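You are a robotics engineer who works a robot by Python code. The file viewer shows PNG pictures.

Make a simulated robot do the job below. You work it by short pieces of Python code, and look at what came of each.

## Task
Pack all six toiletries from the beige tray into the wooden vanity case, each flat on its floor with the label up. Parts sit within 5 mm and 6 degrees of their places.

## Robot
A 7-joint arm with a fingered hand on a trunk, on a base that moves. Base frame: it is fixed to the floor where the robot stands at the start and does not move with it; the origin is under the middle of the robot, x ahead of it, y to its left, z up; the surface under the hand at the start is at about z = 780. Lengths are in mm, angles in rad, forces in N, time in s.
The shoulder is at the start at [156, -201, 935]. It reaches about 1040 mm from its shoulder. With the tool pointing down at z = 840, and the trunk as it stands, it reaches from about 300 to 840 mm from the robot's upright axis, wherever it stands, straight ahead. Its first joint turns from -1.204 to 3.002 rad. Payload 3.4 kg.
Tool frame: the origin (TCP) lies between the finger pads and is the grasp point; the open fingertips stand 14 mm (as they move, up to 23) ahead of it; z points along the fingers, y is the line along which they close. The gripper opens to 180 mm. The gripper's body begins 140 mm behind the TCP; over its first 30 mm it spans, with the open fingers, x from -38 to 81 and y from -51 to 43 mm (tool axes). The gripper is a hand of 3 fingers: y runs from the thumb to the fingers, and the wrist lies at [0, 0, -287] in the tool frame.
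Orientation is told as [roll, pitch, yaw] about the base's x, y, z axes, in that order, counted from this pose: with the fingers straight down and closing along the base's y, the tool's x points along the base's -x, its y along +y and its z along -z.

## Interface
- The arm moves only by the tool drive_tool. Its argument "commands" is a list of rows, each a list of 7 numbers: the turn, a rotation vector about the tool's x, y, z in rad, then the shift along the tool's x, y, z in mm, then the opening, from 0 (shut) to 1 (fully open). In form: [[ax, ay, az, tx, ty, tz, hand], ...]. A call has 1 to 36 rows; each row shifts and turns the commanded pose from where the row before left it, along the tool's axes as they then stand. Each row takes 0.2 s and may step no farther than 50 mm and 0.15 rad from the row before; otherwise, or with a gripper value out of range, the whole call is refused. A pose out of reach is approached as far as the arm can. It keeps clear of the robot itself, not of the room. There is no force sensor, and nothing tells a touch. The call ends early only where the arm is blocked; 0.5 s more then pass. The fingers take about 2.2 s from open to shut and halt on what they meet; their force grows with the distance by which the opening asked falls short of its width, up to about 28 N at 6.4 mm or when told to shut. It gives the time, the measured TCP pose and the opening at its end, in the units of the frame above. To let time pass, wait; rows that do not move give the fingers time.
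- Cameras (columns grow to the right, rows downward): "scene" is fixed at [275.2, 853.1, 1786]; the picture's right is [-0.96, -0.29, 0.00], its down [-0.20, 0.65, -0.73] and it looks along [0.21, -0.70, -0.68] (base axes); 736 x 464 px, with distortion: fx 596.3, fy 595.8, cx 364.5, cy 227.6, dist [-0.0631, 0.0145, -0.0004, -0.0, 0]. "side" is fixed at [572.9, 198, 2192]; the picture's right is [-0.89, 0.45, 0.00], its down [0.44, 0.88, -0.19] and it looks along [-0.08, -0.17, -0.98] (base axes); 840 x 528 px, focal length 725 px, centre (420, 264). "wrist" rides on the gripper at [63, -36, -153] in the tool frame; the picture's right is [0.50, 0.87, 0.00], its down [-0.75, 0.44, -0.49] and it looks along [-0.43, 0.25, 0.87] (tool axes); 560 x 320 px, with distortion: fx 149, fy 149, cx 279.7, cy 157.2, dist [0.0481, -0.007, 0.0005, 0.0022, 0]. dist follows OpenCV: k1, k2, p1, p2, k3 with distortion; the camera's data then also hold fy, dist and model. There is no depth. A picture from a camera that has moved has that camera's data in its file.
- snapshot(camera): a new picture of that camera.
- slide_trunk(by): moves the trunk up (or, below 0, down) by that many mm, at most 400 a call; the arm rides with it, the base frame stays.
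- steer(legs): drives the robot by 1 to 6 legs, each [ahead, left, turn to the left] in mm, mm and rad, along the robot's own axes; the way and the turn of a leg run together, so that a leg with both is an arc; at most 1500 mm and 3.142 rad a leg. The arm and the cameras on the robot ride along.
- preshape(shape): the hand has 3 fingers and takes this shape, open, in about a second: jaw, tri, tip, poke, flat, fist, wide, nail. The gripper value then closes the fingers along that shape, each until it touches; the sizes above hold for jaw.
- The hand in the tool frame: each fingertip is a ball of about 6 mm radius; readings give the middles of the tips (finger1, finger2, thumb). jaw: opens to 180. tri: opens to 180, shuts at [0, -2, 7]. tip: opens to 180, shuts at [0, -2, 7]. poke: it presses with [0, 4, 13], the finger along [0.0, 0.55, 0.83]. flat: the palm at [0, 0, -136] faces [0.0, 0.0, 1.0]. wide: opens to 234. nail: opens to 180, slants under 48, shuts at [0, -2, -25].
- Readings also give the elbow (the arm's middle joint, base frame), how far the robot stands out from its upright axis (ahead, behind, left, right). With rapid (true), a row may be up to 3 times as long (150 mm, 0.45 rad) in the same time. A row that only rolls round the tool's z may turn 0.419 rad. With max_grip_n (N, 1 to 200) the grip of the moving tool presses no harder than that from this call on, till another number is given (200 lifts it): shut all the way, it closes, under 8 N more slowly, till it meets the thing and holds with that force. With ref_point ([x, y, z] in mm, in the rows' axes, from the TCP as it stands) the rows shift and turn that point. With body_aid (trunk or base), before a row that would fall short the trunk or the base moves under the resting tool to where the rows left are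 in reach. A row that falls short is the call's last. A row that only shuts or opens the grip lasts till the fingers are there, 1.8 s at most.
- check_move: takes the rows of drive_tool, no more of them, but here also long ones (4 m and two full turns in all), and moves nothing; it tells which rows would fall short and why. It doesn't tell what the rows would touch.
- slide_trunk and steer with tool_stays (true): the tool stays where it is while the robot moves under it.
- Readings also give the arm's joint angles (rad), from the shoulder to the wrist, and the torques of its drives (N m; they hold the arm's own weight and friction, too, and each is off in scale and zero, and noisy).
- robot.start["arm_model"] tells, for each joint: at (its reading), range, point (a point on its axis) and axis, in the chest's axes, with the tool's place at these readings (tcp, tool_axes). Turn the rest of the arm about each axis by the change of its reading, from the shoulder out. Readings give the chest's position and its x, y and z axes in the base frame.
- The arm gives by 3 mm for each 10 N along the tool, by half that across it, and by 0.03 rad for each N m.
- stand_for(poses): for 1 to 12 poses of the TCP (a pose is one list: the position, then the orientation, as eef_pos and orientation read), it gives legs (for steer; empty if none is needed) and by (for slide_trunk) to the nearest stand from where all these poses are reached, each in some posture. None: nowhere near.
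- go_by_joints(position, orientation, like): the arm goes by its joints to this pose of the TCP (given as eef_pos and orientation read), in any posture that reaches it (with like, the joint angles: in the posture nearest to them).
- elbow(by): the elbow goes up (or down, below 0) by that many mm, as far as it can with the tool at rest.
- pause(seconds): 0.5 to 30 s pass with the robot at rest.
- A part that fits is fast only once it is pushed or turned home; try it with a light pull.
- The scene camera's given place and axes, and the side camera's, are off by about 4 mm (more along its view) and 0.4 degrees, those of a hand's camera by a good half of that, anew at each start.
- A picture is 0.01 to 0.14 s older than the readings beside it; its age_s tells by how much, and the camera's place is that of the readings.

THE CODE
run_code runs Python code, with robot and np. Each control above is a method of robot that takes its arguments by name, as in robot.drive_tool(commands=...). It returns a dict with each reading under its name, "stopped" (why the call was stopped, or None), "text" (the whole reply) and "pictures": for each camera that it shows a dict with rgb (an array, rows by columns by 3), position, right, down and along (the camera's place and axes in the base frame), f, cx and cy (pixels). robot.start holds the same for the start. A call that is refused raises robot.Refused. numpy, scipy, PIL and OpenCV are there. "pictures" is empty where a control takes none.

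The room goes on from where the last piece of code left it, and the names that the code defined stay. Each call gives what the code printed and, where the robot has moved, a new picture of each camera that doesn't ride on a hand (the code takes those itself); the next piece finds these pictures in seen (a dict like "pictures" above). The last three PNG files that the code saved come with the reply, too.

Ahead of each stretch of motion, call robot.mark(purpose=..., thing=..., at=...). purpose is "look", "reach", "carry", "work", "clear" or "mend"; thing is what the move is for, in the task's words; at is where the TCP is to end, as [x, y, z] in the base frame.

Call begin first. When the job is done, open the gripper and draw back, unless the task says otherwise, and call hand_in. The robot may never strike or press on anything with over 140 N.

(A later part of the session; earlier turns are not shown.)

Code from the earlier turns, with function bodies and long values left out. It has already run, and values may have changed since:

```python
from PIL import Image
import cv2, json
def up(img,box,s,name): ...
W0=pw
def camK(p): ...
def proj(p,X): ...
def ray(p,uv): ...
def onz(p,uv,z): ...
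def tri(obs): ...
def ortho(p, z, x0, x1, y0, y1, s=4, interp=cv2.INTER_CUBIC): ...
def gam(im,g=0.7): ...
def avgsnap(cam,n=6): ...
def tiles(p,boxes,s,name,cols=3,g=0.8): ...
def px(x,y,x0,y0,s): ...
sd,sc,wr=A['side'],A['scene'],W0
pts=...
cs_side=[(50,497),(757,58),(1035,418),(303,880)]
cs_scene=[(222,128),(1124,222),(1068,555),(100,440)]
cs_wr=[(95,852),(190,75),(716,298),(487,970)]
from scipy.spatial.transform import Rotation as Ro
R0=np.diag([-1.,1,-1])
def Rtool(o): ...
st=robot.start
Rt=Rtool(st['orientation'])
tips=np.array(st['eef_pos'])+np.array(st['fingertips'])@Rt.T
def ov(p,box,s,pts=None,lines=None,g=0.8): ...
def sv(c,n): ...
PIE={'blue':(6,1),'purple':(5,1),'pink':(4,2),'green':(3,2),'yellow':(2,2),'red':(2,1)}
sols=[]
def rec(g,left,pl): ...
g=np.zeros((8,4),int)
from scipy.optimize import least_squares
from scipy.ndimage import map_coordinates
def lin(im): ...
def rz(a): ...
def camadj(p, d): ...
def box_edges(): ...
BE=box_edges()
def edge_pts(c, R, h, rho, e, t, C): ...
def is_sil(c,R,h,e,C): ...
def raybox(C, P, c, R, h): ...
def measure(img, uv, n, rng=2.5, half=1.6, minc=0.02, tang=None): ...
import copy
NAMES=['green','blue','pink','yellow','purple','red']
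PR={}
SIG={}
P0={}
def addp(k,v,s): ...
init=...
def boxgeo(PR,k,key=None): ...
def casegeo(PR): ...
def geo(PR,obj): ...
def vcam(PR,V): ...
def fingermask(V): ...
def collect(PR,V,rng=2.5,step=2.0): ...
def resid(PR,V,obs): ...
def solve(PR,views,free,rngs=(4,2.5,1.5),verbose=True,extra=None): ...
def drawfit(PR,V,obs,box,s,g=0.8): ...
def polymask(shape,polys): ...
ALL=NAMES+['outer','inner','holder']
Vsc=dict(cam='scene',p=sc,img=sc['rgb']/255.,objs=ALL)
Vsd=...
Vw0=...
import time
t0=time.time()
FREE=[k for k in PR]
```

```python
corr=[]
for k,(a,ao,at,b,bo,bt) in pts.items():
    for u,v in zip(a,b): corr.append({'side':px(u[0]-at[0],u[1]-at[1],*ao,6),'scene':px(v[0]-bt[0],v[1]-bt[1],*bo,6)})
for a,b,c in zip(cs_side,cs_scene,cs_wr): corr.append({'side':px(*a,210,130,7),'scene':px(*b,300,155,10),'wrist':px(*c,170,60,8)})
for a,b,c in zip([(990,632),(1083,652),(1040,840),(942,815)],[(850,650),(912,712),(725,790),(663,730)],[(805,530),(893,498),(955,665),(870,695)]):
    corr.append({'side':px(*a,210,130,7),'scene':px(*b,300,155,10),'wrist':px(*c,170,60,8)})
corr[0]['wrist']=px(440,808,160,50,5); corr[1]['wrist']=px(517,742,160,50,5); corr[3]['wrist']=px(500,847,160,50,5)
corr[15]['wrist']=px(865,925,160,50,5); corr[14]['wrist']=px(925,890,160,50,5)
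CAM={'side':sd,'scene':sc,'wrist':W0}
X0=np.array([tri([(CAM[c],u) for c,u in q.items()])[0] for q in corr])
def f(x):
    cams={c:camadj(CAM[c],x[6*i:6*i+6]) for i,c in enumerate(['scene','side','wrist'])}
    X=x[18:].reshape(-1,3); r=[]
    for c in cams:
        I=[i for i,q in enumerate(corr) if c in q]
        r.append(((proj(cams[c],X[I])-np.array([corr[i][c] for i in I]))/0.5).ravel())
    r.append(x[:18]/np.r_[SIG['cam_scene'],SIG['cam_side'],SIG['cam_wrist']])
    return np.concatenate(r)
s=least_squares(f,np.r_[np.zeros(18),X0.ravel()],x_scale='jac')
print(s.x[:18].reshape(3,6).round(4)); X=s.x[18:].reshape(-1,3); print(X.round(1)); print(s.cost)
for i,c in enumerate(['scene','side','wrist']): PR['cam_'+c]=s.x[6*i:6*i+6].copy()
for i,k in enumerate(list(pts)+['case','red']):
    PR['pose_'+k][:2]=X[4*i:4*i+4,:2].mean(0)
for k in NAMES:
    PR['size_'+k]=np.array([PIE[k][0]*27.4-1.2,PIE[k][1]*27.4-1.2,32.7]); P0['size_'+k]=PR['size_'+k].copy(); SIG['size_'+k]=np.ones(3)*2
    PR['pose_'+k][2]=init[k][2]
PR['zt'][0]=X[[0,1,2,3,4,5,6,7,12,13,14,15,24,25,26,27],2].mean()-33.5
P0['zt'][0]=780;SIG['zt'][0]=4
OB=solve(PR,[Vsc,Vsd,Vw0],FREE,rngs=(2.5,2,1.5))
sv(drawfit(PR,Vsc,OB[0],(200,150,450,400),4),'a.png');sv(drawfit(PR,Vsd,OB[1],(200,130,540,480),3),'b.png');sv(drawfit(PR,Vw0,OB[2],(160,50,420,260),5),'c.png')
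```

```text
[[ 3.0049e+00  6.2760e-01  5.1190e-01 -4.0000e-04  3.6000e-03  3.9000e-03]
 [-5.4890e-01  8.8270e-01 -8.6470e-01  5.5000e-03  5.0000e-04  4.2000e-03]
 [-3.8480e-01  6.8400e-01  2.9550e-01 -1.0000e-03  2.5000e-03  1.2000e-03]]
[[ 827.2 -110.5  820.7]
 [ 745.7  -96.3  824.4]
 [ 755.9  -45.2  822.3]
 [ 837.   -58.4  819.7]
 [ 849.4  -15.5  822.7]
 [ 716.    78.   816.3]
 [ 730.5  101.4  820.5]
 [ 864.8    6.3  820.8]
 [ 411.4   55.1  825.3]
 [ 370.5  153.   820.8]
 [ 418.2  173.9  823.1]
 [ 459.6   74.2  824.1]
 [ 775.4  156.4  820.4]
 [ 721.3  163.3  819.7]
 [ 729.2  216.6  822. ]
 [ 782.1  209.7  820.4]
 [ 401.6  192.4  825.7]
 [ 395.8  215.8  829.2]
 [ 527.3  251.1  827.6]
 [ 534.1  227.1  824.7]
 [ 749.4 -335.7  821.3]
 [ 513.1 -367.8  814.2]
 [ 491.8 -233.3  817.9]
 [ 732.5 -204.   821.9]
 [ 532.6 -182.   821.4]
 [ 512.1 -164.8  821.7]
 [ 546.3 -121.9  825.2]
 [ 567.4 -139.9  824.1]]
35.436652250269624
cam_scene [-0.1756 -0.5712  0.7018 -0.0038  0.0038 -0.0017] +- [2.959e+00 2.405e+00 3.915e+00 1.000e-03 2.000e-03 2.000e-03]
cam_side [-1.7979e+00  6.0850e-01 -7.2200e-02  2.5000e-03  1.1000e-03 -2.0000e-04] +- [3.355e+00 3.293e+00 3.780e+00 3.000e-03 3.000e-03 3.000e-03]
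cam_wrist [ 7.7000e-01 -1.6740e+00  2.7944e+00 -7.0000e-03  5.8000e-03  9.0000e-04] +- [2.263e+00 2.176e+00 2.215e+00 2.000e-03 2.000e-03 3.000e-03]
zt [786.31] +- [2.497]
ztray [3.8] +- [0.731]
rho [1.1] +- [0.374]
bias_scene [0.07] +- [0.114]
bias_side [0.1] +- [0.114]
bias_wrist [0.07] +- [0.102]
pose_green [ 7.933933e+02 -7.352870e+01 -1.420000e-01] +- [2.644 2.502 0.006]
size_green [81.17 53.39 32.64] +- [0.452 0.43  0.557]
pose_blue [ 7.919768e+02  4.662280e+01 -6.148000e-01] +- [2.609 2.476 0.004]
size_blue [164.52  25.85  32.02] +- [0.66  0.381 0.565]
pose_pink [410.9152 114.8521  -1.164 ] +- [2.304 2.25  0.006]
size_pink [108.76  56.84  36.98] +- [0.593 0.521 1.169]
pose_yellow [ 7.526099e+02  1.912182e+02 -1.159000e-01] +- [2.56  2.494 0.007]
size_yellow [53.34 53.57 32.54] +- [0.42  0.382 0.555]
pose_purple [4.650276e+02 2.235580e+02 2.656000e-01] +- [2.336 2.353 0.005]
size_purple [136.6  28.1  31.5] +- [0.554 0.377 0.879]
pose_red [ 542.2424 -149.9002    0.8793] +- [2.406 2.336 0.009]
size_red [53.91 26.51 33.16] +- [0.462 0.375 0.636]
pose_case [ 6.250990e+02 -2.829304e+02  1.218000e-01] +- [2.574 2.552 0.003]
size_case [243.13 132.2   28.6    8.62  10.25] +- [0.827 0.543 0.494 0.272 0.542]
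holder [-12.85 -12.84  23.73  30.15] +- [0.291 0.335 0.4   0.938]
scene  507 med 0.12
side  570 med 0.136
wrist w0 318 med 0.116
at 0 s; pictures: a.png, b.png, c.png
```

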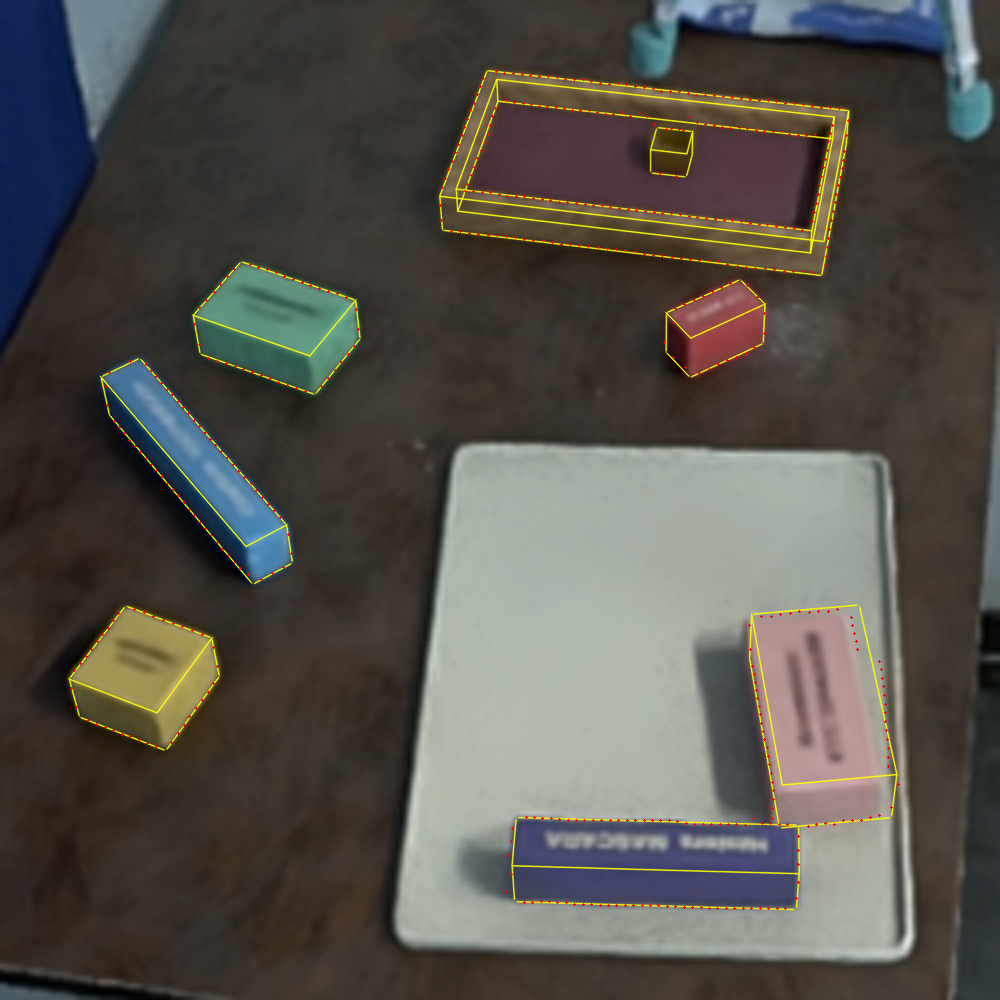

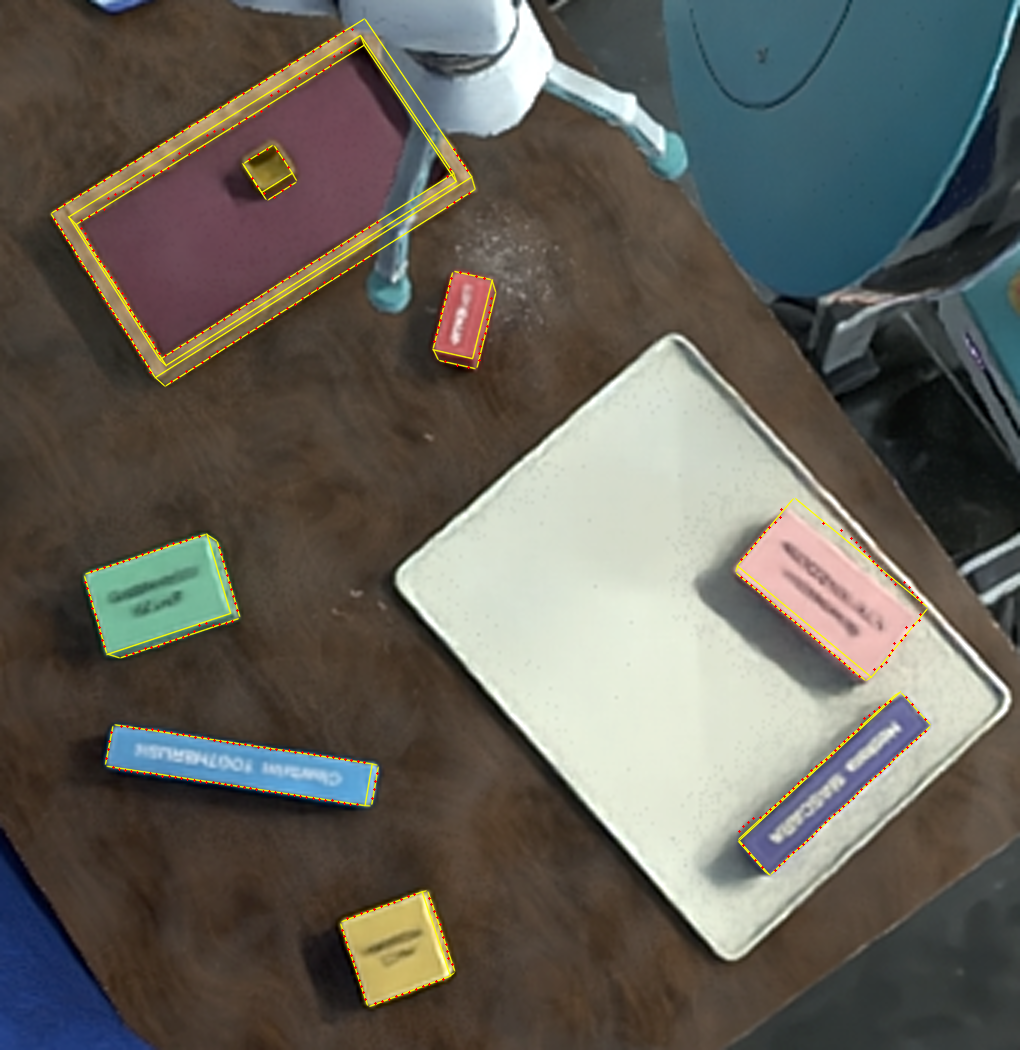

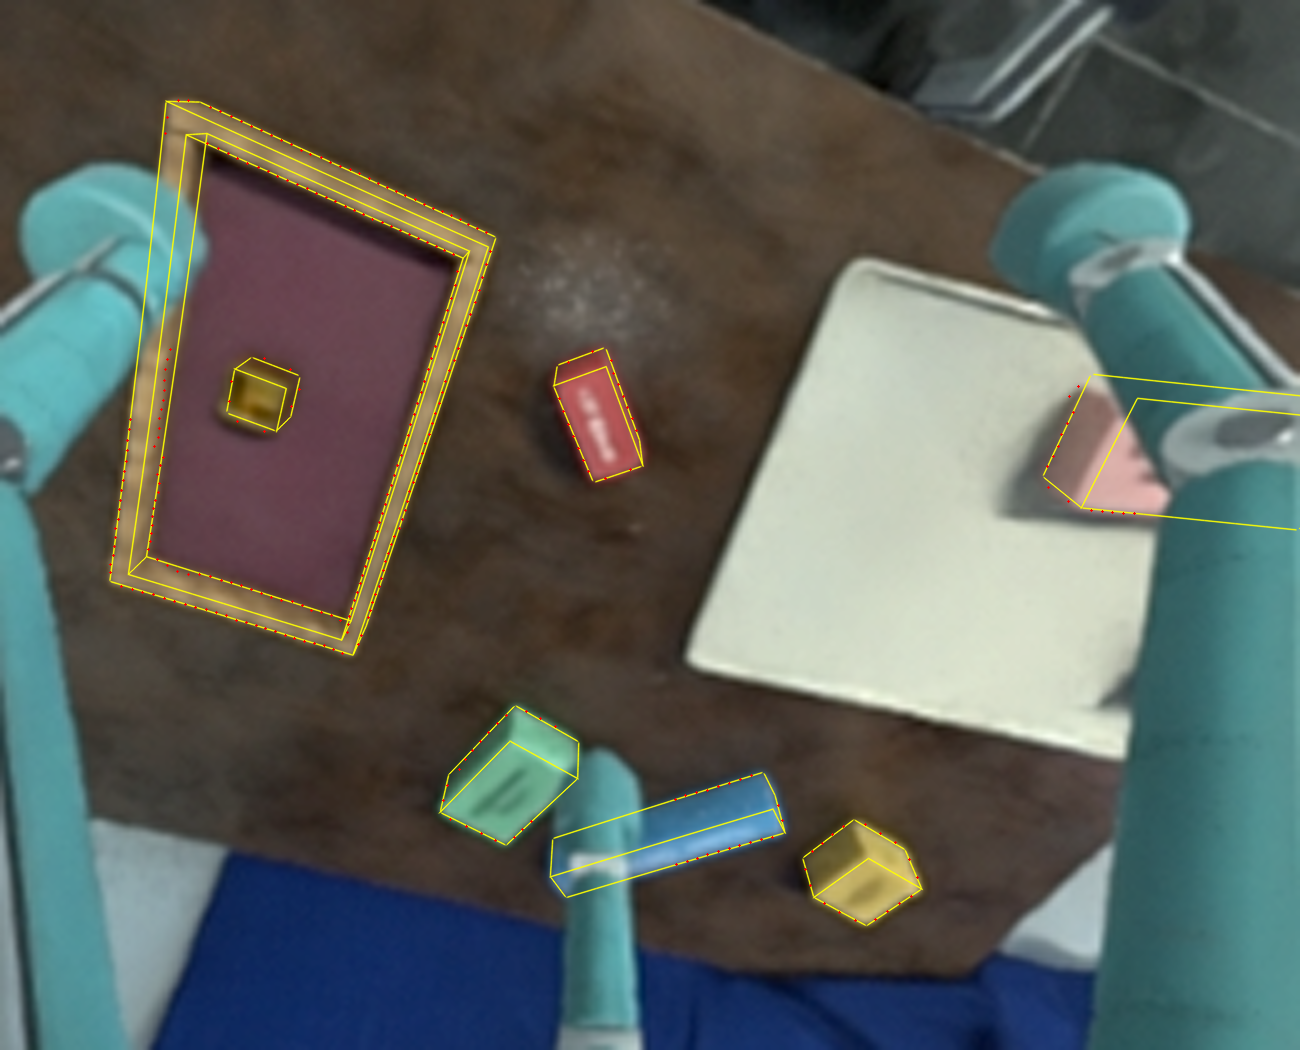

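```python
CUR=dict(pos=np.array(st['eef_pos']),R=Rtool(st['orientation']))
def rows_between(p0,Ra,p1,Rb,hand,n=1):
    rv=Ro.from_matrix(Ra.T@Rb).as_rotvec(); out=[];R=Ra.copy()
    for i in range(n):
        out.append(list(rv/n)+list(R.T@(np.array(p1)-p0)/n)+[hand]); R=R@Ro.from_rotvec(rv/n).as_matrix()
    return out
def chk(wps):
    p,R=CUR['pos'],CUR['R'];rows=[]
    for w in wps:
        R2=Rtool([0,0,w[3]]) if len(w)==4 else Rtool(w[3:]); rows+=rows_between(p,R,w[:3],R2,0.5);p=np.array(w[:3],float);R=R2
    return robot.check_move(commands=rows)['text']
for nm,(x,y,a) in dict(purple=(465,224,.266),pink=(413,115,-1.164),green=(793,-74,-.142),blue=(792,47,-.615),yellow=(753,191,-.116),red=(542,-150,.879),M=(670,-320,.122),G=(560,-320,.122),Y=(540,-265,.122+1.047),B=(650,-238,.122)).items():
    print(nm,chk([(x,y,900,a),(x,y,828,a)]));print()
```

```text
purple every row is in reach
fingertips at the last pose, as now bent (base frame): [[371.0, 249.0, 823.0], [531.0, 292.0, 823.0], [489.0, 132.0, 823.0]]

pink would fall short: row 1, 2 (row 1: joint 1, 7 at its end (1 is at the shoulder); short by 232.0 mm and 0.838 rad; another posture of the arm reaches the last pose; with body_aid the robot looks for a place from which the rows are in reach)
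fingertips at the last pose, as now bent (base frame): [[423.0, 211.0, 823.0], [489.0, 58.0, 823.0], [324.0, 77.0, 823.0]]

green every row is in reach
fingertips at the last pose, as now bent (base frame): [[716.0, -15.0, 822.0], [881.0, -38.0, 822.0], [778.0, -169.0, 822.0]]

blue every row is in reach
fingertips at the last pose, as now bent (base frame): [[751.0, 134.0, 822.0], [886.0, 38.0, 822.0], [735.0, -31.0, 822.0]]

yellow would fall short: row 1 (row 1: joint 2, 4 at its end (1 is at the shoulder); short by 18.0 mm and 0.0 rad; another posture of the arm reaches the last pose; with body_aid the robot looks for a place from which the rows are in reach)
fingertips at the last pose, as now bent (base frame): [[675.0, 248.0, 822.0], [840.0, 229.0, 822.0], [741.0, 96.0, 822.0]]

red every row is in reach
fingertips at the last pose, as now bent (base frame): [[451.0, -183.0, 823.0], [557.0, -55.0, 823.0], [614.0, -211.0, 822.0]]

M every row is in reach
fingertips at the last pose, as now bent (base frame): [[580.0, -282.0, 822.0], [745.0, -262.0, 822.0], [680.0, -415.0, 822.0]]

G every row is in reach
fingertips at the last pose, as now bent (base frame): [[470.0, -282.0, 823.0], [635.0, -262.0, 822.0], [570.0, -415.0, 822.0]]

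Y every row is in reach
fingertips at the last pose, as now bent (base frame): [[462.0, -322.0, 823.0], [527.0, -170.0, 823.0], [627.0, -302.0, 822.0]]

B every row is in reach
fingertips at the last pose, as now bent (base frame): [[560.0, -200.0, 822.0], [725.0, -180.0, 822.0], [660.0, -333.0, 822.0]]
at 0 s; pictures: scene, side
```

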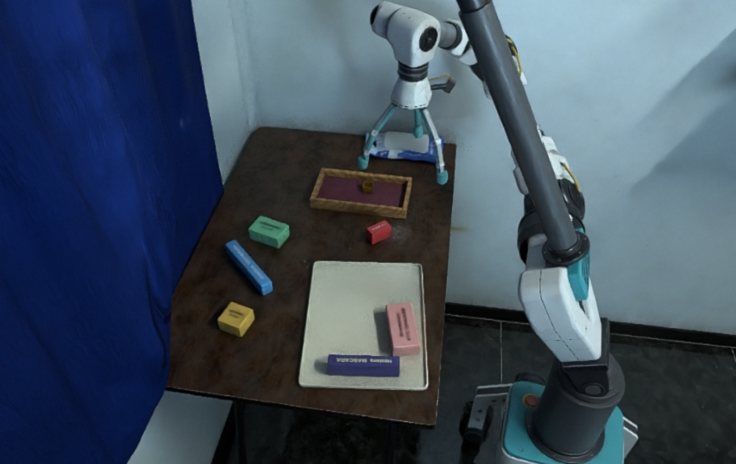

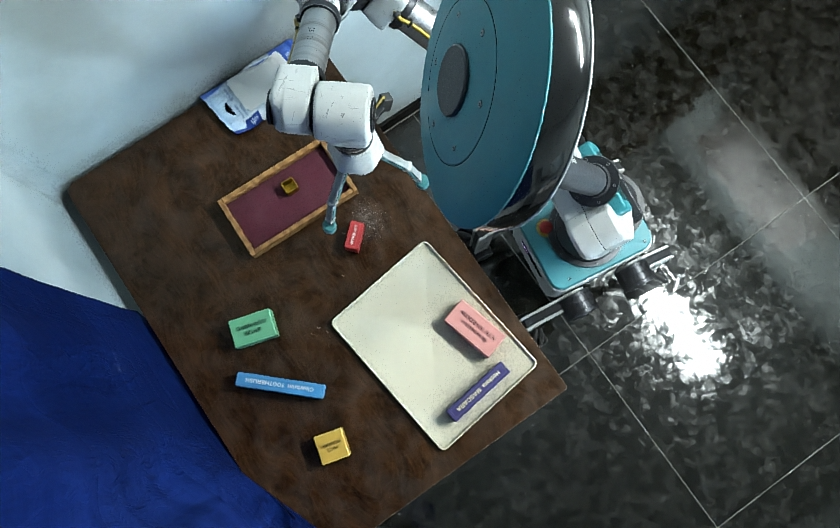

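```python
print('table far edge',onz(vcam(PR,Vsd),[(65,195),(140,312),(235,465),(567,387),(330,62)],785).round())
LOG=[]
CUR=dict(pos=np.array(st['eef_pos']),R=Rtool(st['orientation']),psi=st['orientation'][2],hand=1.0)
def rounded(pts,rad):
    pts=[np.array(p,float) for p in pts]; out=[pts[0]]
    for i in range(1,len(pts)-1):
        a,b,c=pts[i-1],pts[i],pts[i+1]; r=rad[i-1] if hasattr(rad,'__len__') else rad
        la,lc=np.linalg.norm(a-b),np.linalg.norm(c-b)
        ra=min(r,la*(.5 if i>1 else .8)); rc=min(r,lc*(.5 if i<len(pts)-2 else .8))
        p0=b+(a-b)/la*ra; p2=b+(c-b)/lc*rc
        for t in np.linspace(0,1,15): out.append((1-t)**2*p0+2*t*(1-t)*b+t*t*p2)
    out.append(pts[-1]); out=np.array(out)
    s=np.r_[0,np.cumsum(np.linalg.norm(np.diff(out,axis=0),axis=1))]
    return out,s
def plan(wps,psi=None,hand=None,vmax=42,acc=12,rad=40,rspan=(0,1),hspan=(0,1),tilt=(0,0),vend=None,nmin=1,wmax=0.14):
    P,s=rounded([CUR['pos']]+list(wps),rad); L=s[-1]
    psi=CUR['psi'] if psi is None else psi; hand=CUR['hand'] if hand is None else hand
    Rb=Rtool([tilt[0],tilt[1],0]); Rb=rz(psi)@Rb if tilt==(0,0) else Rtool([tilt[0],tilt[1],psi])
    dpsi=psi-CUR['psi']; Rres=Ro.from_matrix((rz(dpsi)@CUR['R']).T@Rb).as_rotvec()
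    ss=lambda u,sp: np.clip((u-sp[0])/(sp[1]-sp[0]),0,1)
    sm=lambda u: 0.5*u+0.5*(u*u*(3-2*u))
    n=nmin
    while True:
        k=np.arange(n)+.5; v=np.minimum(np.minimum(acc*(k+.25),(vend or acc)*(n-k+.25)),vmax)
        if v.sum()>=L:
            u=np.cumsum(v)/v.sum(); fr=sm(ss(u,rspan))
            if np.abs(np.diff(np.r_[0,fr])*dpsi).max()<=wmax: break
            vmax*=0.97; n=nmin; continue
        n+=1
    rows=[];p=CUR['pos'].copy();R=CUR['R'].copy()
    for i in range(n):
        q=np.array([np.interp(u[i]*L,s,P[:,j]) for j in range(3)])
        R2=rz(dpsi*fr[i])@CUR['R']@Ro.from_rotvec(Rres*fr[i]).as_matrix()
        rows.append([*Ro.from_matrix(R.T@R2).as_rotvec(),*(R.T@(q-p)),CUR['hand']+(hand-CUR['hand'])*ss(u[i],hspan)]); p,R=q,R2
    return [[float(a) for a in r] for r in rows],dict(pos=p,R=R,psi=psi,hand=hand)
def show(r):
    print('t',r['time'],'stopped',r['stopped'],'pos',r['eef_pos'],'ori',r['orientation'],'gap',r['finger_gap'],'tips',r['fingertips'])
    print('  err',(np.array(r['eef_pos'])-CUR['pos']).round(1),(CUR['R']@Ro.from_matrix(CUR['R'].T@Rtool(r['orientation'])).as_rotvec()).round(4),'q',r['joint angles'],'elbow',r['elbow'],'chest',r['chest position'],'base',r['robot x, y, heading'])
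def run(rows,end,**kw):
    global LAST
    for i in range(0,len(rows),36):
        r=robot.drive_tool(commands=rows[i:i+36],**kw); LOG.append({k:v for k,v in r.items() if k!='pictures'})
        if r['stopped']: print('STOPPED',r['text']); break
    CUR.update(end); LAST=r; show(r); return r
def go(wps,check=True,kw={},**k):
    rows,end=plan(wps,**k)
    if check:
        t=robot.check_move(commands=rows[:36])['text']
        if not t.startswith('every row'): print(t); raise RuntimeError('reach')
    print(len(rows),'rows'); return run(rows,end,**kw)
def wsnap(n=3):
    ims=[]
    for i in range(n):
        r=robot.snapshot(camera='wrist'); p=r['pictures']['wrist']; ims.append(p['rgb'].astype(float))
    q=dict(p); q['all']=ims; q['rgb']=ims[-1].astype(np.uint8); q['rd']={k:v for k,v in LAST.items() if k!='pictures'}
    return q
x,y,a=PR['pose_purple']
tgt=np.array([x,y,0])+rz(a)@[0,6.4,0]; tgt[2]=880
robot.mark(purpose='reach',thing='mascara',at=[float(tgt[0]),float(tgt[1]),838.])
r=go([[tgt[0]+3,tgt[1]-40,935],tgt],psi=a,hand=0.36,rad=90,hspan=(0,0.7))
print(r['text']); print(r['pictures'].keys())
W1=wsnap()
print([np.abs(W1['all'][i]-W1['all'][-1]).mean() for i in range(3)],[i.mean() for i in W1['all']])
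up(gam(W1['rgb'],.8),(0,0,560,320),2.5,'c.png')
```

```text
table far edge [[1025. -493.  785.]
 [ 981. -206.  785.]
 [ 933.  141.  785.]
 [ 307.  295.  785.]
 [ 425. -514.  785.]]
14 rows
t 4.1 stopped None pos [460.9, 227.9, 882.9] ori [-0.003, 0.005, 0.262] gap 66.6 tips [[34.3, 18.3, 7.0], [-33.9, 18.5, 7.0], [-0.1, -38.8, 7.6]]
  err [-2.4 -1.8  2.9] [-0.0042  0.004  -0.0036] q [2.69, -0.11, -1.646, 1.391, -0.922, 1.557, 2.779] elbow [460.8, -125.4, 1158.6] chest [143.6, 0.0, 943.2] base [-0.8, 0.0, -0.001]
time: 4.1
eef_pos: [460.9, 227.9, 882.9]
orientation: [-0.003, 0.005, 0.262]
finger_gap: 66.6
shape: jaw
fingertips: [[34.3, 18.3, 7.0], [-33.9, 18.5, 7.0], [-0.1, -38.8, 7.6]]
joint angles: [2.69, -0.11, -1.646, 1.391, -0.922, 1.557, 2.779]
joint torques: [20.2, 6.01, 6.95, -5.21, 0.99, 0.0, -0.03]
elbow: [460.8, -125.4, 1158.6]
joints allow a turn about the tool's z of: [0.349, -5.934]
trunk travel left (down, up): [-50.0, 492.0]
robot x, y, heading: [-0.8, 0.0, -0.001]
stands out: [575.0, 255.0, 292.0, 267.0]
chest position: [143.6, 0.0, 943.2]
chest axes: [[0.8852, 0.0004, -0.4652], [0.0, 1.0, 0.0007], [0.4652, -0.0006, 0.8852]]
dict_keys([])
[np.float64(2.243880208333333), np.float64(2.844825148809524), np.float64(0.0)] [np.float64(82.70204799107142), np.float64(81.98606956845238), np.float64(84.74160900297619)]
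at 4 s; pictures: scene, side, c.png
```

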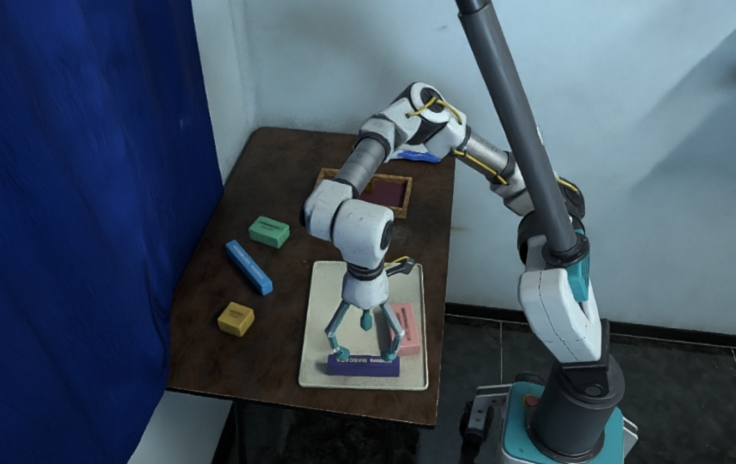

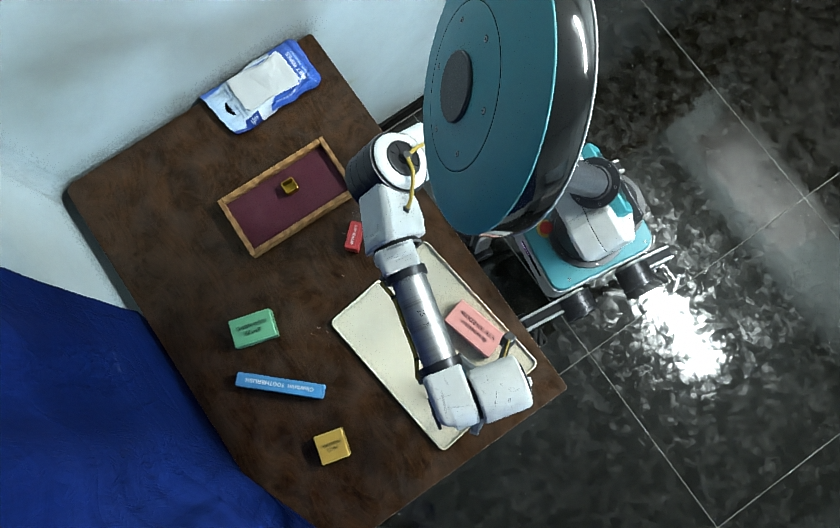

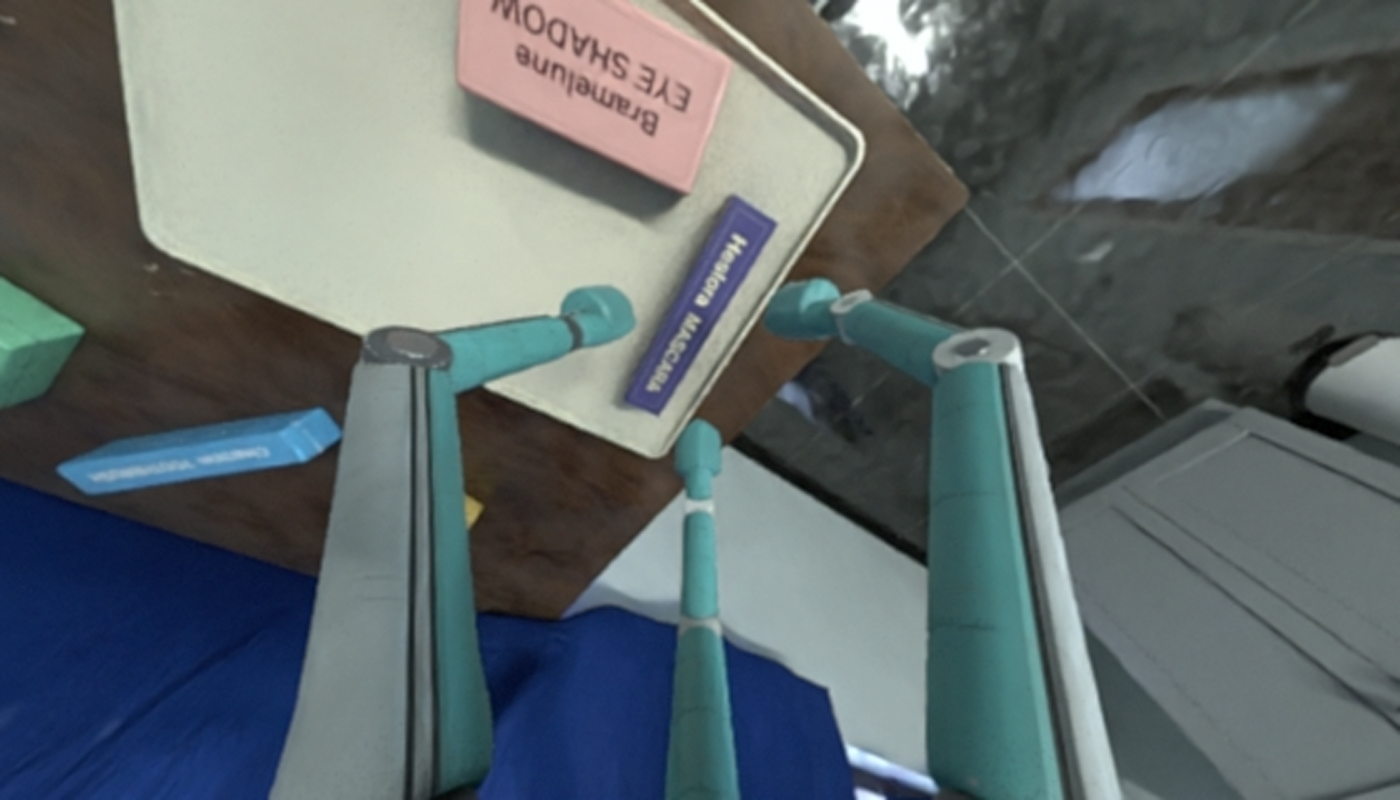

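```python
def tipsw(r):
    return np.array(r['eef_pos'])+np.array(r['fingertips'])@Rtool(r['orientation']).T
rr=robot.snapshot(camera='scene'); print({k:v for k,v in rr.items() if k not in('pictures',)})
sc1=avgsnap('scene',4)
print(W1['position'],W1['right'],W1['down'],W1['along'])
R_=Rtool(LAST['orientation']); print((W1['position']-LAST['eef_pos'])@R_, np.array([W1['right'],W1['down'],W1['along']])@R_)
R_=Rtool(st['orientation']); print((W0['position']-st['eef_pos'])@R_, np.array([W0['right'],W0['down'],W0['along']])@R_)
T=tipsw(LAST)
sv(ov(camadj(sc1,PR['cam_scene']),(310,270,425,385),9,[(t,6) for t in T]),'a.png')
sv(ov(camadj(W1,PR['cam_wrist']),(200,80,370,220),8,[(t,6) for t in T]),'b.png')
```

```text
{'stopped': None, 'text': 'taken', 'taken': ''}
[ 409.1  177.9 1036. ] [-0.7068  0.7074  0.0008] [0.617  0.6161 0.4896] [ 0.3458  0.3466 -0.8719]
[  63.74761757  -35.33502223 -152.67785517] [[ 0.49945175  0.86633064 -0.00090172]
 [-0.75306455  0.43378192 -0.49467504]
 [-0.42812722  0.24781346  0.86903072]]
[  63.7838361   -37.38952658 -153.42654775] [[ 4.99234600e-01  8.66499834e-01 -2.65734040e-04]
 [-7.54926646e-01  4.34855019e-01 -4.90980419e-01]
 [-4.25273474e-01  2.45345281e-01  8.71180799e-01]]
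at 4 s; pictures: a.png, b.png
```

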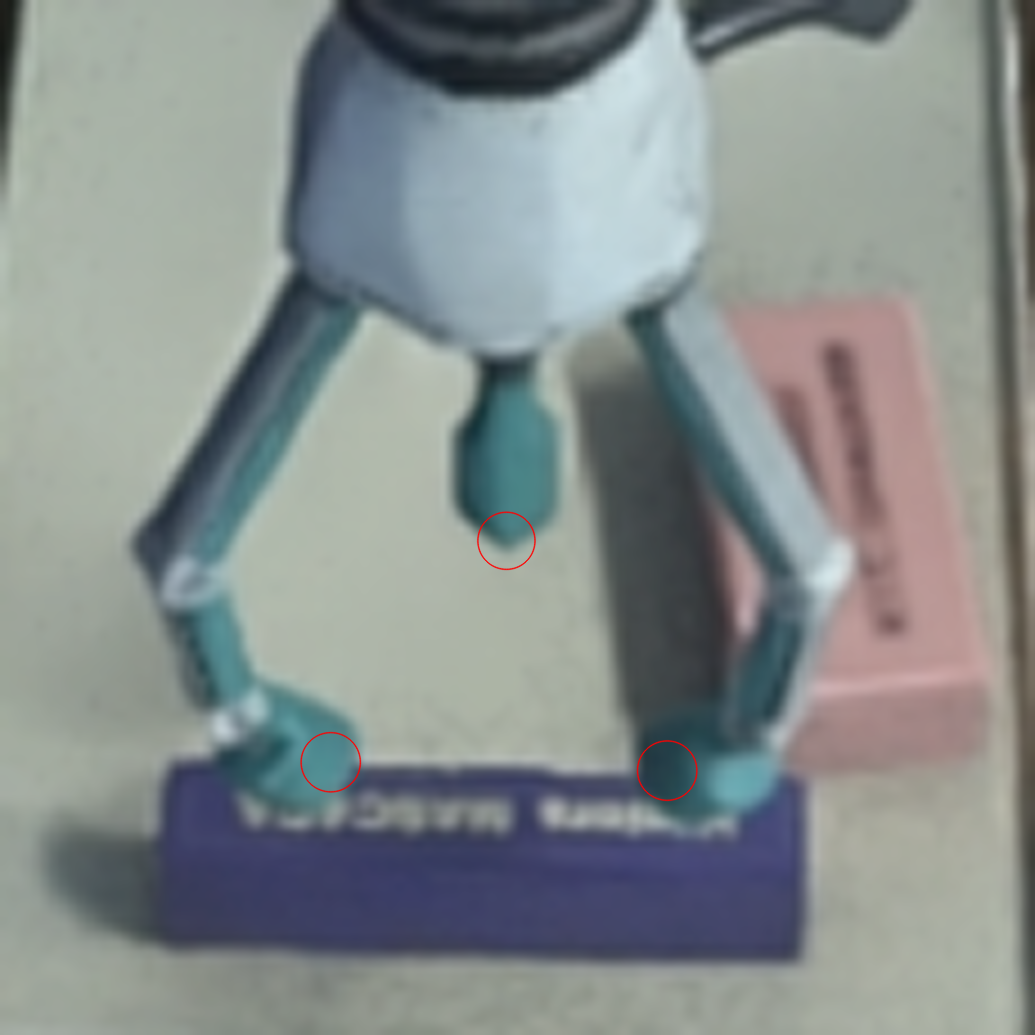

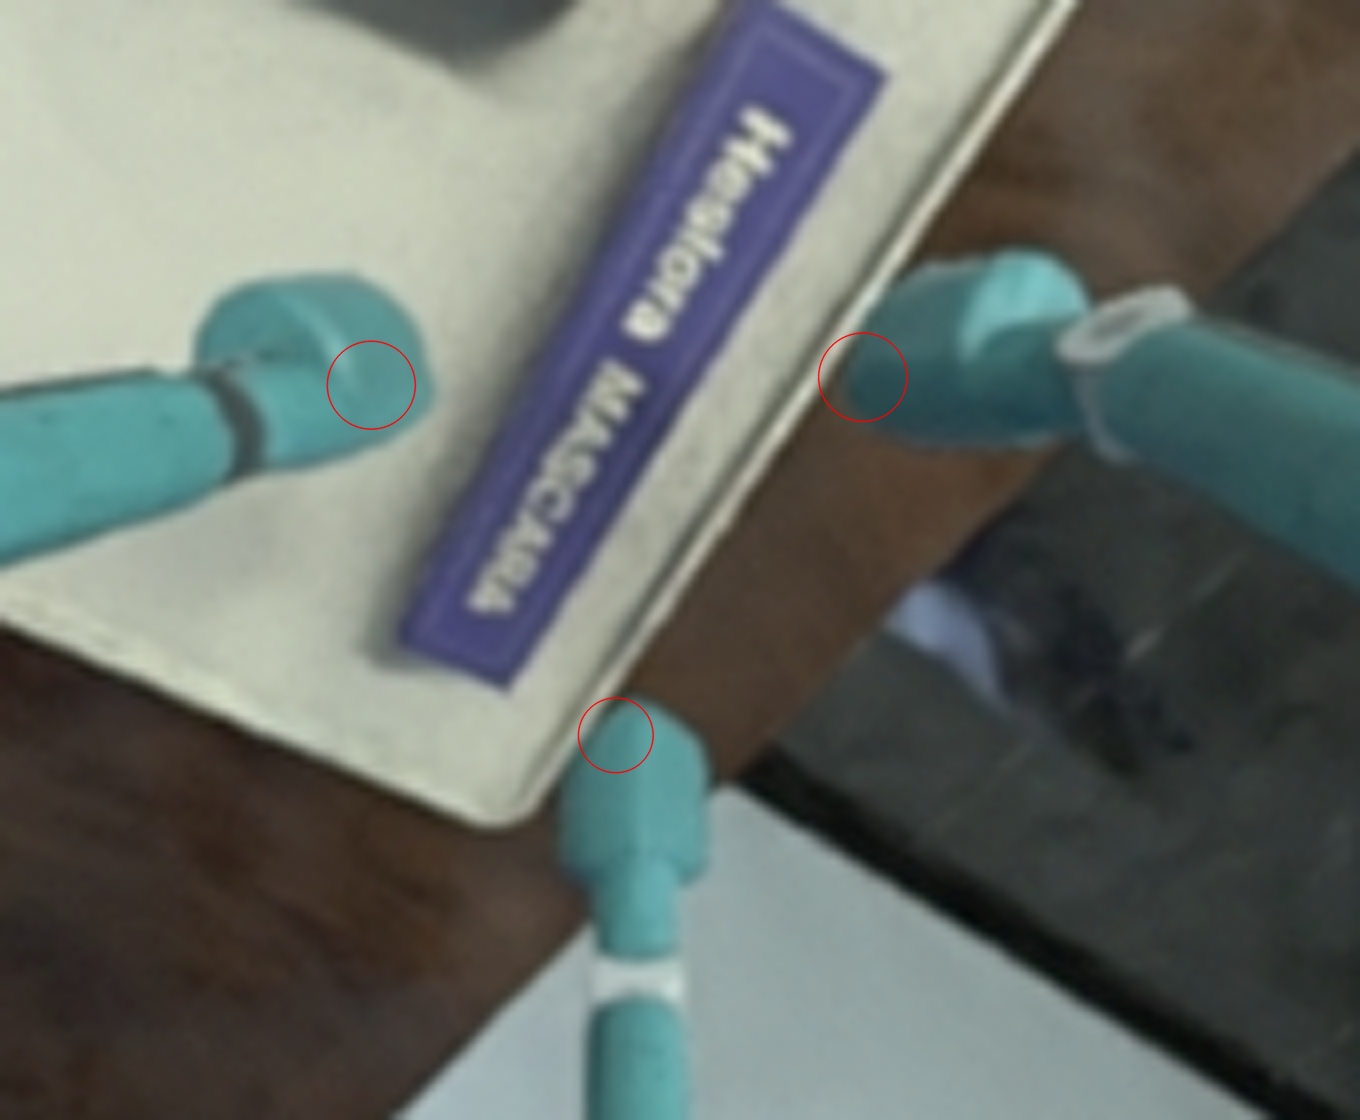

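```python
from scipy.spatial import ConvexHull
# nominal mount
TI=np.radians(29.5)
MR=np.array([[.5,.8660254,0],[-.8660254*np.cos(TI),.5*np.cos(TI),-np.sin(TI)],[-.8660254*np.sin(TI),.5*np.sin(TI),np.cos(TI)]]); MP=np.array([63.3,-36.4,-153.])
def toolcam(p):
    q=dict(p); q['right'],q['down'],q['along']=MR; q['position']=MP.copy(); return q
def tool_from_cam(p):
    K,d,R,C=camK(p); Rt=R.T@MR; return C-Rt@MP,Rt
for Wv,rd in((W0,st),(W1,LAST)):
    pt,Rt=tool_from_cam(Wv); print(pt.round(1),rd['eef_pos'],Ro.from_matrix(Rt@R0.T).as_euler('xyz').round(4),rd['orientation'])
for i in range(2):
    p=robot.snapshot(camera='wrist')['pictures']['wrist']; print(p['position'],p['right'],p['down'])
print(CUR['pos'],CUR['psi'])
FA=np.radians([30,150,-90])
addp('cap',[6,0,3,7,10,11,-20],[5,5,2,3,3,3,8]) # apex s, lateral offset, r at 1.5,5,9, R, top s
addp('slant0',[0.3],.5);addp('slant1',[0.65],.5)
def cappts(PR,tip,fa,th):
    s0,lat,r1,r2,r3,R,stp=PR['cap']
    er=np.array([np.cos(fa),np.sin(fa),0]);ez=np.array([0,0,1.]);et=np.cross(ez,er)
    ax=ez*np.cos(th)-er*np.sin(th); eo=er*np.cos(th)+ez*np.sin(th)
    a=np.linspace(0,2*np.pi,40,endpoint=False); ring=np.cos(a)[:,None]*eo+np.sin(a)[:,None]*et
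    return np.vstack([tip+lat*eo+ax*s+r*ring for s,r in[(s0,.3),(s0-1.5,r1),(s0-5,r2),(s0-9,r3),(s0-13,R),(stp,R)]]),ax
def symtips(rd):
    T=np.array(rd['fingertips']);r=np.hypot(T[:,0],T[:,1]).mean();z=T[:,2].mean()
    return np.array([[r*np.cos(a),r*np.sin(a),z] for a in FA])
def capproj(PR,F,i):
    P,ax=cappts(PR,F['tips'][i],FA[i],PR[F['sl']][0]); e=np.array([F['tips'][i]+ax*5,F['tips'][i]-ax*25])
    if F['cam']=='wrist': p=camadj(toolcam(F['p']),PR['cam_wrist'])
    else:
        p=camadj(F['p'],PR['cam_'+F['cam']]); pt,Rt=tool_from_cam(camadj(F['w'],PR[F['own']]) if F.get('own') else F['w']); P=pt+P@Rt.T; e=pt+e@Rt.T
    return proj(p,P),proj(p,e)
def capcollect(PR,F,rng):
    out=[]
    for i in F['fingers']:
        uv,e=capproj(PR,F,i); h=uv[ConvexHull(uv).vertices]; c=h.mean(0)
        s=np.r_[0,np.cumsum(np.linalg.norm(np.diff(np.vstack([h,h[:1]]),axis=0),axis=1))]; hh=np.vstack([h,h[:1]])
        I=lambda t:np.c_[np.interp(t%s[-1],s,hh[:,0]),np.interp(t%s[-1],s,hh[:,1])]
        t=np.arange(0,s[-1],1.5); U=I(t); tg=I(t+1)-I(t-1); tg/=np.linalg.norm(tg,axis=1)[:,None]; N=np.c_[tg[:,1],-tg[:,0]]; N*=np.sign(((U-c)*N).sum(1))[:,None]
        off,con=measure(F['img'],U,N,rng=rng,minc=0.08); g=np.isfinite(off); U=U[g]+off[g,None]*N[g];N=N[g]
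        col=lambda Q:np.stack([map_coordinates(F['img'][...,k],[Q[:,1],Q[:,0]],order=1) for k in range(3)],1)
        ci,co=col(U-1.8*N),col(U+2.2*N); teal=lambda c:(np.minimum(c[:,1],c[:,2])-c[:,0])/(c[:,1]+.02)
        g=(teal(ci)>0.25)&(teal(co)<0.17)
        out.append((i,U[g],N[g]))
    return out
def capres(PR,F,ob):
    return np.concatenate([ (U*N).sum(1)-(capproj(PR,F,i)[0]@N.T).max(0) for i,U,N in ob])
F0=dict(cam='wrist',p=W0,img=W0['rgb']/255.,tips=symtips(st),sl='slant0',fingers=[0,1,2])
F1=dict(cam='wrist',p=W1,img=W1['rgb']/255.,tips=symtips(LAST),sl='slant1',fingers=[0,1,2])
F0s=dict(cam='scene',p=sc,w=W0,img=sc['rgb']/255.,tips=symtips(st),sl='slant0',fingers=[0,1,2])
F0d=dict(cam='side',p=sd,w=W0,img=sd['rgb']/255.,tips=symtips(st),sl='slant0',fingers=[1])
F1s=dict(cam='scene',p=sc1,w=W1,img=sc1['rgb']/255.,tips=symtips(LAST),sl='slant1',fingers=[0,1,2])
def capsolve(PR,Fs,free,rngs):
    for rng in rngs:
        OB=[capcollect(PR,F,rng) for F in Fs]
        def un(x):
            Q=dict(PR);i=0
            for k in free: Q[k]=x[i:i+len(PR[k])];i+=len(PR[k])
            return Q
        def f(x):
            Q=un(x); e=np.concatenate([capres(Q,F,ob) for F,ob in zip(Fs,OB)]); fs=.15*rng
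            return np.concatenate([np.sign(e)*fs*np.sqrt(np.log1p((e/fs)**2))/.35]+[(Q[k]-P0[k])/SIG[k] for k in free])
        s=least_squares(f,np.concatenate([PR[k] for k in free]),x_scale='jac',max_nfev=30); PR.update({k:v.copy() for k,v in un(s.x).items()})
    print({k:PR[k].round(4) for k in free},np.sqrt(np.diag(np.linalg.inv(s.jac.T@s.jac))).round(3))
    return OB
def capdraw(PR,F,ob,box,s):
    c=ov(F['p'],box,s)
    for i,U,N in ob:
        uv=capproj(PR,F,i)[0];h=uv[ConvexHull(uv).vertices]
        cv2.polylines(c,[np.round(((h-box[:2]+.5)*s-.5)*16).astype(np.int32)],True,(255,255,0),1,cv2.LINE_AA,4)
        for u in U: cv2.circle(c,tuple(int(round(a)) for a in((u-box[:2]+.5)*s-.5)),1,(255,0,0),-1)
    return c
PRf=copy.deepcopy(PR); PRf['cam_wrist']=np.zeros(6)
OB=capsolve(PRf,[F0,F1],['cap','slant0','slant1','cam_wrist'],(4,3,2,1.5))
sv(capdraw(PRf,F0,OB[0],(150,70,420,240),5),'a.png');sv(capdraw(PRf,F1,OB[1],(210,100,350,210),9),'b.png')
```

```text
[ 491.3 -181.7 1009.6] [492.0, -180.6, 1009.3] [-0.0016  0.0006  0.0001] [-0.001, -0.001, 0.001]
[460.4 229.2 882.8] [460.9, 227.9, 882.9] [-0.0009  0.0032  0.2614] [-0.003, 0.005, 0.262]
[ 409.1  177.9 1036. ] [-0.7068  0.7074  0.0008] [0.617  0.6161 0.4896]
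[ 409.1  177.9 1036. ] [-0.7068  0.7074  0.0008] [0.617  0.6161 0.4896]
[463.3476534  229.73352949 880.        ] 0.265608382475663
{'cap': array([  5.4552,   0.5141,   5.8951,   8.2352,  10.6255,  11.3348,
       -19.1015]), 'slant0': array([-0.0322]), 'slant1': array([0.7519]), 'cam_wrist': array([ 6.441e-01, -1.559e-01,  9.821e+00, -3.800e-03, -5.000e-04,
       -1.100e-03])} [0.335 0.568 0.308 0.311 0.161 0.091 0.295 0.016 0.024 0.49  0.387 0.953
 0.002 0.003 0.001]
at 4 s; pictures: a.png, b.png
```

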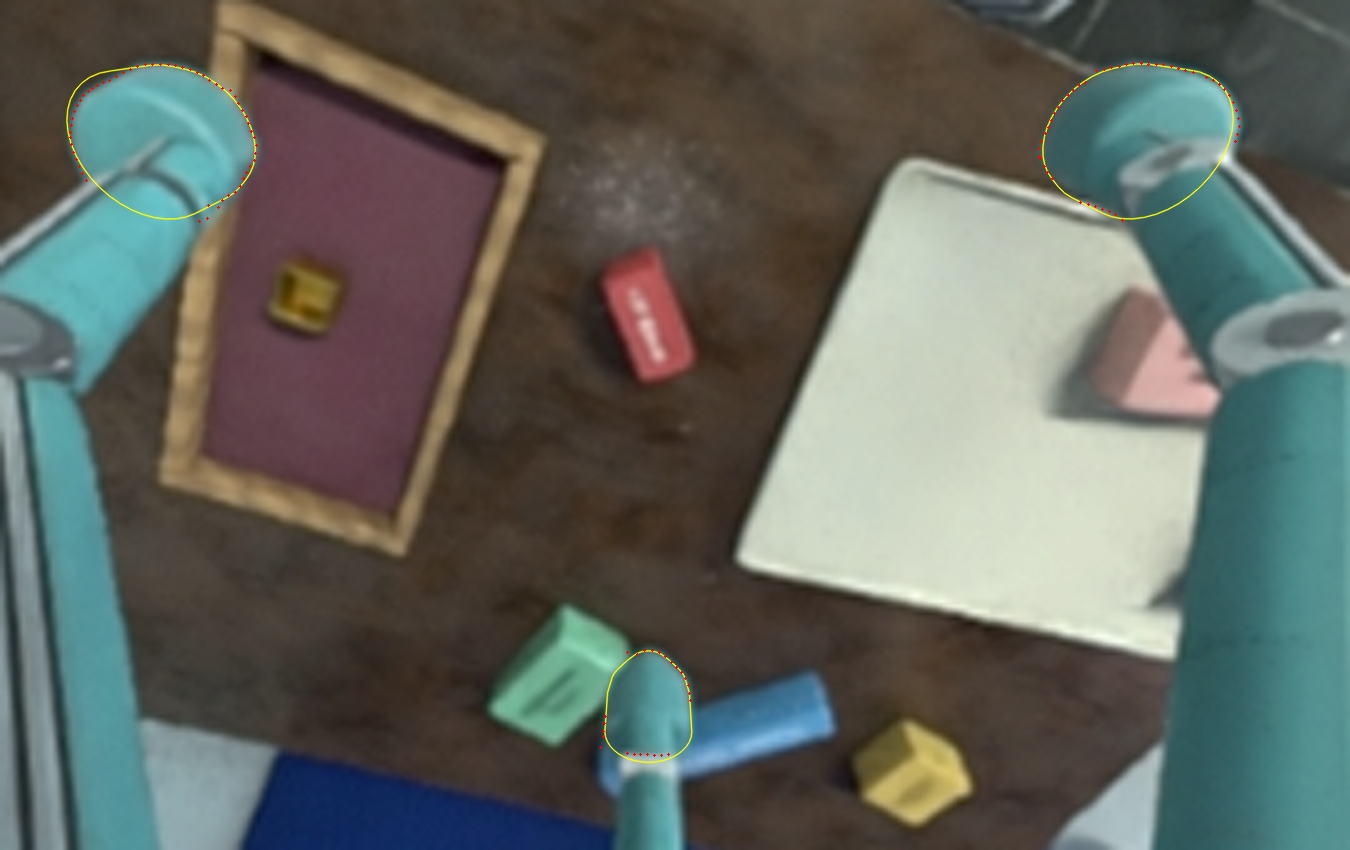

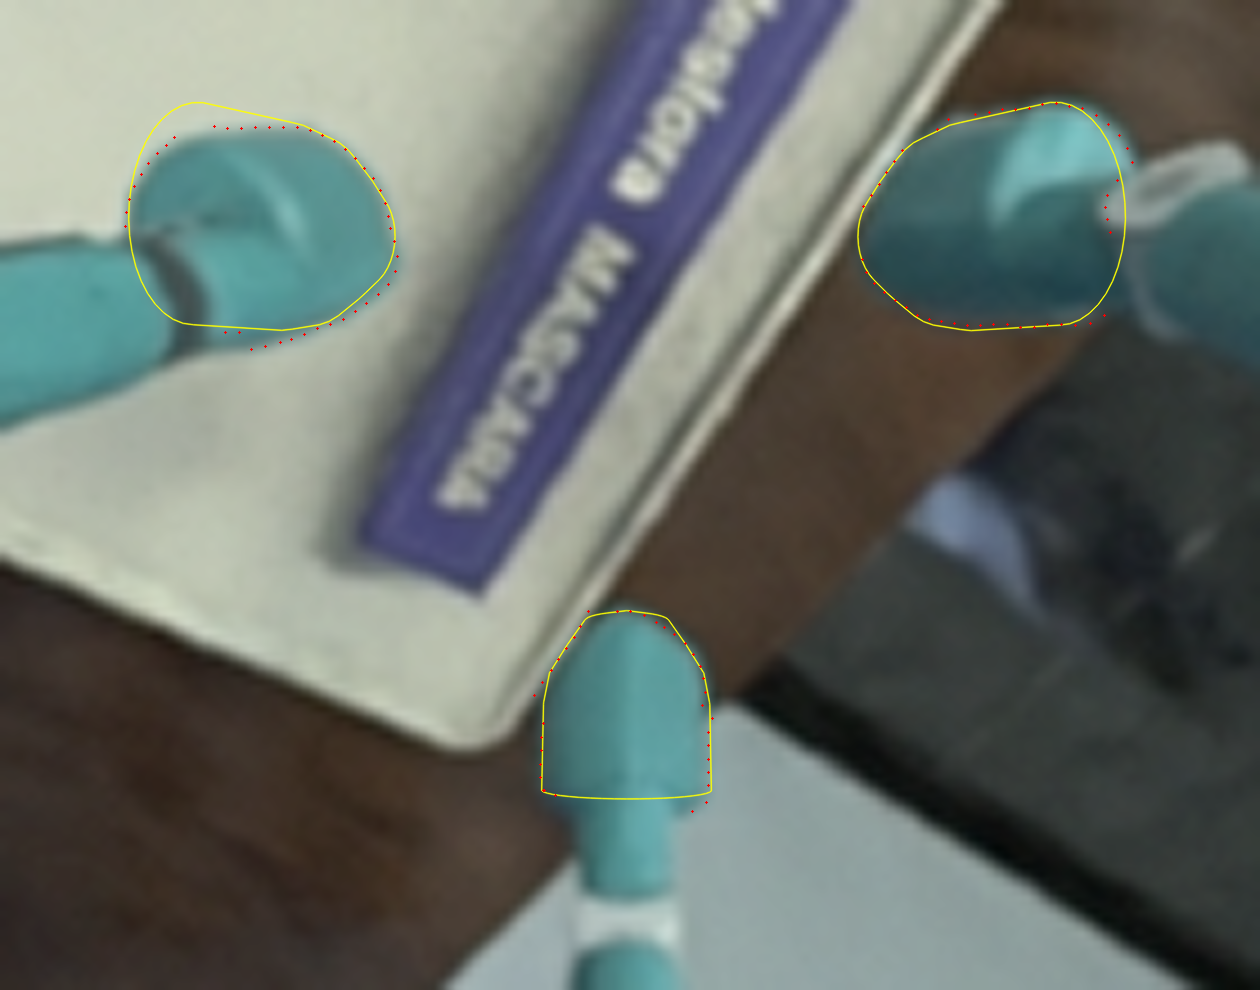

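```python
addp('slant0',[0.1,0.1],.5);addp('slant1',[0.75,0.6],.5)
addp('cap',[5.5,0.5,4.5,8,10.4,11.3,-19],[3,3,2,3,3,3,8])
def symtips(rd):
    T=np.array(rd['fingertips'],float).copy(); m=(T[0]+T[1]*[-1,1,1])/2; T[0]=m;T[1]=m*[-1,1,1];T[2,0]=0; return T
F0['tips']=F0s['tips']=F0d['tips']=symtips(st); F1['tips']=F1s['tips']=symtips(LAST)
addp('tipd0',[0]*4,.4);addp('tipd1',[0]*4,.4)
def capproj(PR,F,i):
    d=PR['tipd'+F['sl'][5:]][2*(i==2):2*(i==2)+2]
    tip=F['tips'][i]+[d[0]*np.cos(FA[i]),d[0]*np.sin(FA[i]),d[1]]
    P,ax=cappts(PR,tip,FA[i],PR[F['sl']][int(i==2)]); e=np.array([tip+ax*5,tip-ax*25])
    if F['cam']=='wrist': p=camadj(toolcam(F['p']),PR['cam_wrist'])
    else:
        p=camadj(F['p'],PR['cam_'+F['cam']]); pt,Rt=tool_from_cam(camadj(F['w'],PR[F['own']]) if F.get('own') else F['w']); P=pt+P@Rt.T; e=pt+e@Rt.T
    return proj(p,P),proj(p,e)
OWN=[.8,.8,.8,.002,.002,.002]
addp('own0',[0]*6,OWN);addp('own1',[0]*6,OWN)
Vw0['own']='own0';F0s['own']=F0d['own']='own0';F1s['own']='own1'
def tealmask(im,dil=3,keep=None):
    c=cv2.GaussianBlur(im/255.,(0,0),.7); t=(np.minimum(c[...,1],c[...,2])-c[...,0])/(c[...,1]+.02)
    m=(t>0.22)&(np.abs(c[...,2]-c[...,1])/(c[...,1]+.02)<0.13)
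    m=cv2.morphologyEx(m.astype(np.uint8),cv2.MORPH_OPEN,np.ones((3,3),np.uint8))
    return cv2.dilate(m,cv2.getStructuringElement(cv2.MORPH_ELLIPSE,(2*dil+1,2*dil+1)))>0
LINKS=[[(142,128),(185,128),(200,319),(104,319)],[(370,128),(412,128),(452,319),(366,319)],[(270,196),(290,196),(298,319),(262,319)]]
def wview(Wv,name,objs,own):
    if own not in PR: addp(own,[0]*6,OWN)
    return dict(cam='wrist',name=name,p=Wv,img=np.mean(Wv['all'],0)/255.,objs=objs,own=own,mask=tealmask(Wv['rgb'])|polymask(Wv['rgb'].shape,LINKS),half=1.8)
Vw1=wview(W1,'w1',['purple','pink','blue','green'],'own1')
# shared box dimensions
addp('unit',[27.6,1.4,32.5],[1,1,2])
def shared(Q):
    u,g,h=Q['unit']
    return np.concatenate([(Q['size_'+k]-[PIE[k][0]*u-g,PIE[k][1]*u-g,h])/[.15,.15,.15] for k in NAMES])
for k in NAMES: PR['size_'+k]=np.array([PIE[k][0]*27.6-1.4,PIE[k][1]*27.6-1.4,32.5])
PR['pose_pink'][:2]+=[2,1]
Vsc['skip']=['pink'];Vsd['skip']=['pink']
sv(drawfit(PR,Vw1,None,(0,0,400,230),3.5),'c.png')
```

```text
at 4 s; pictures: c.png
```

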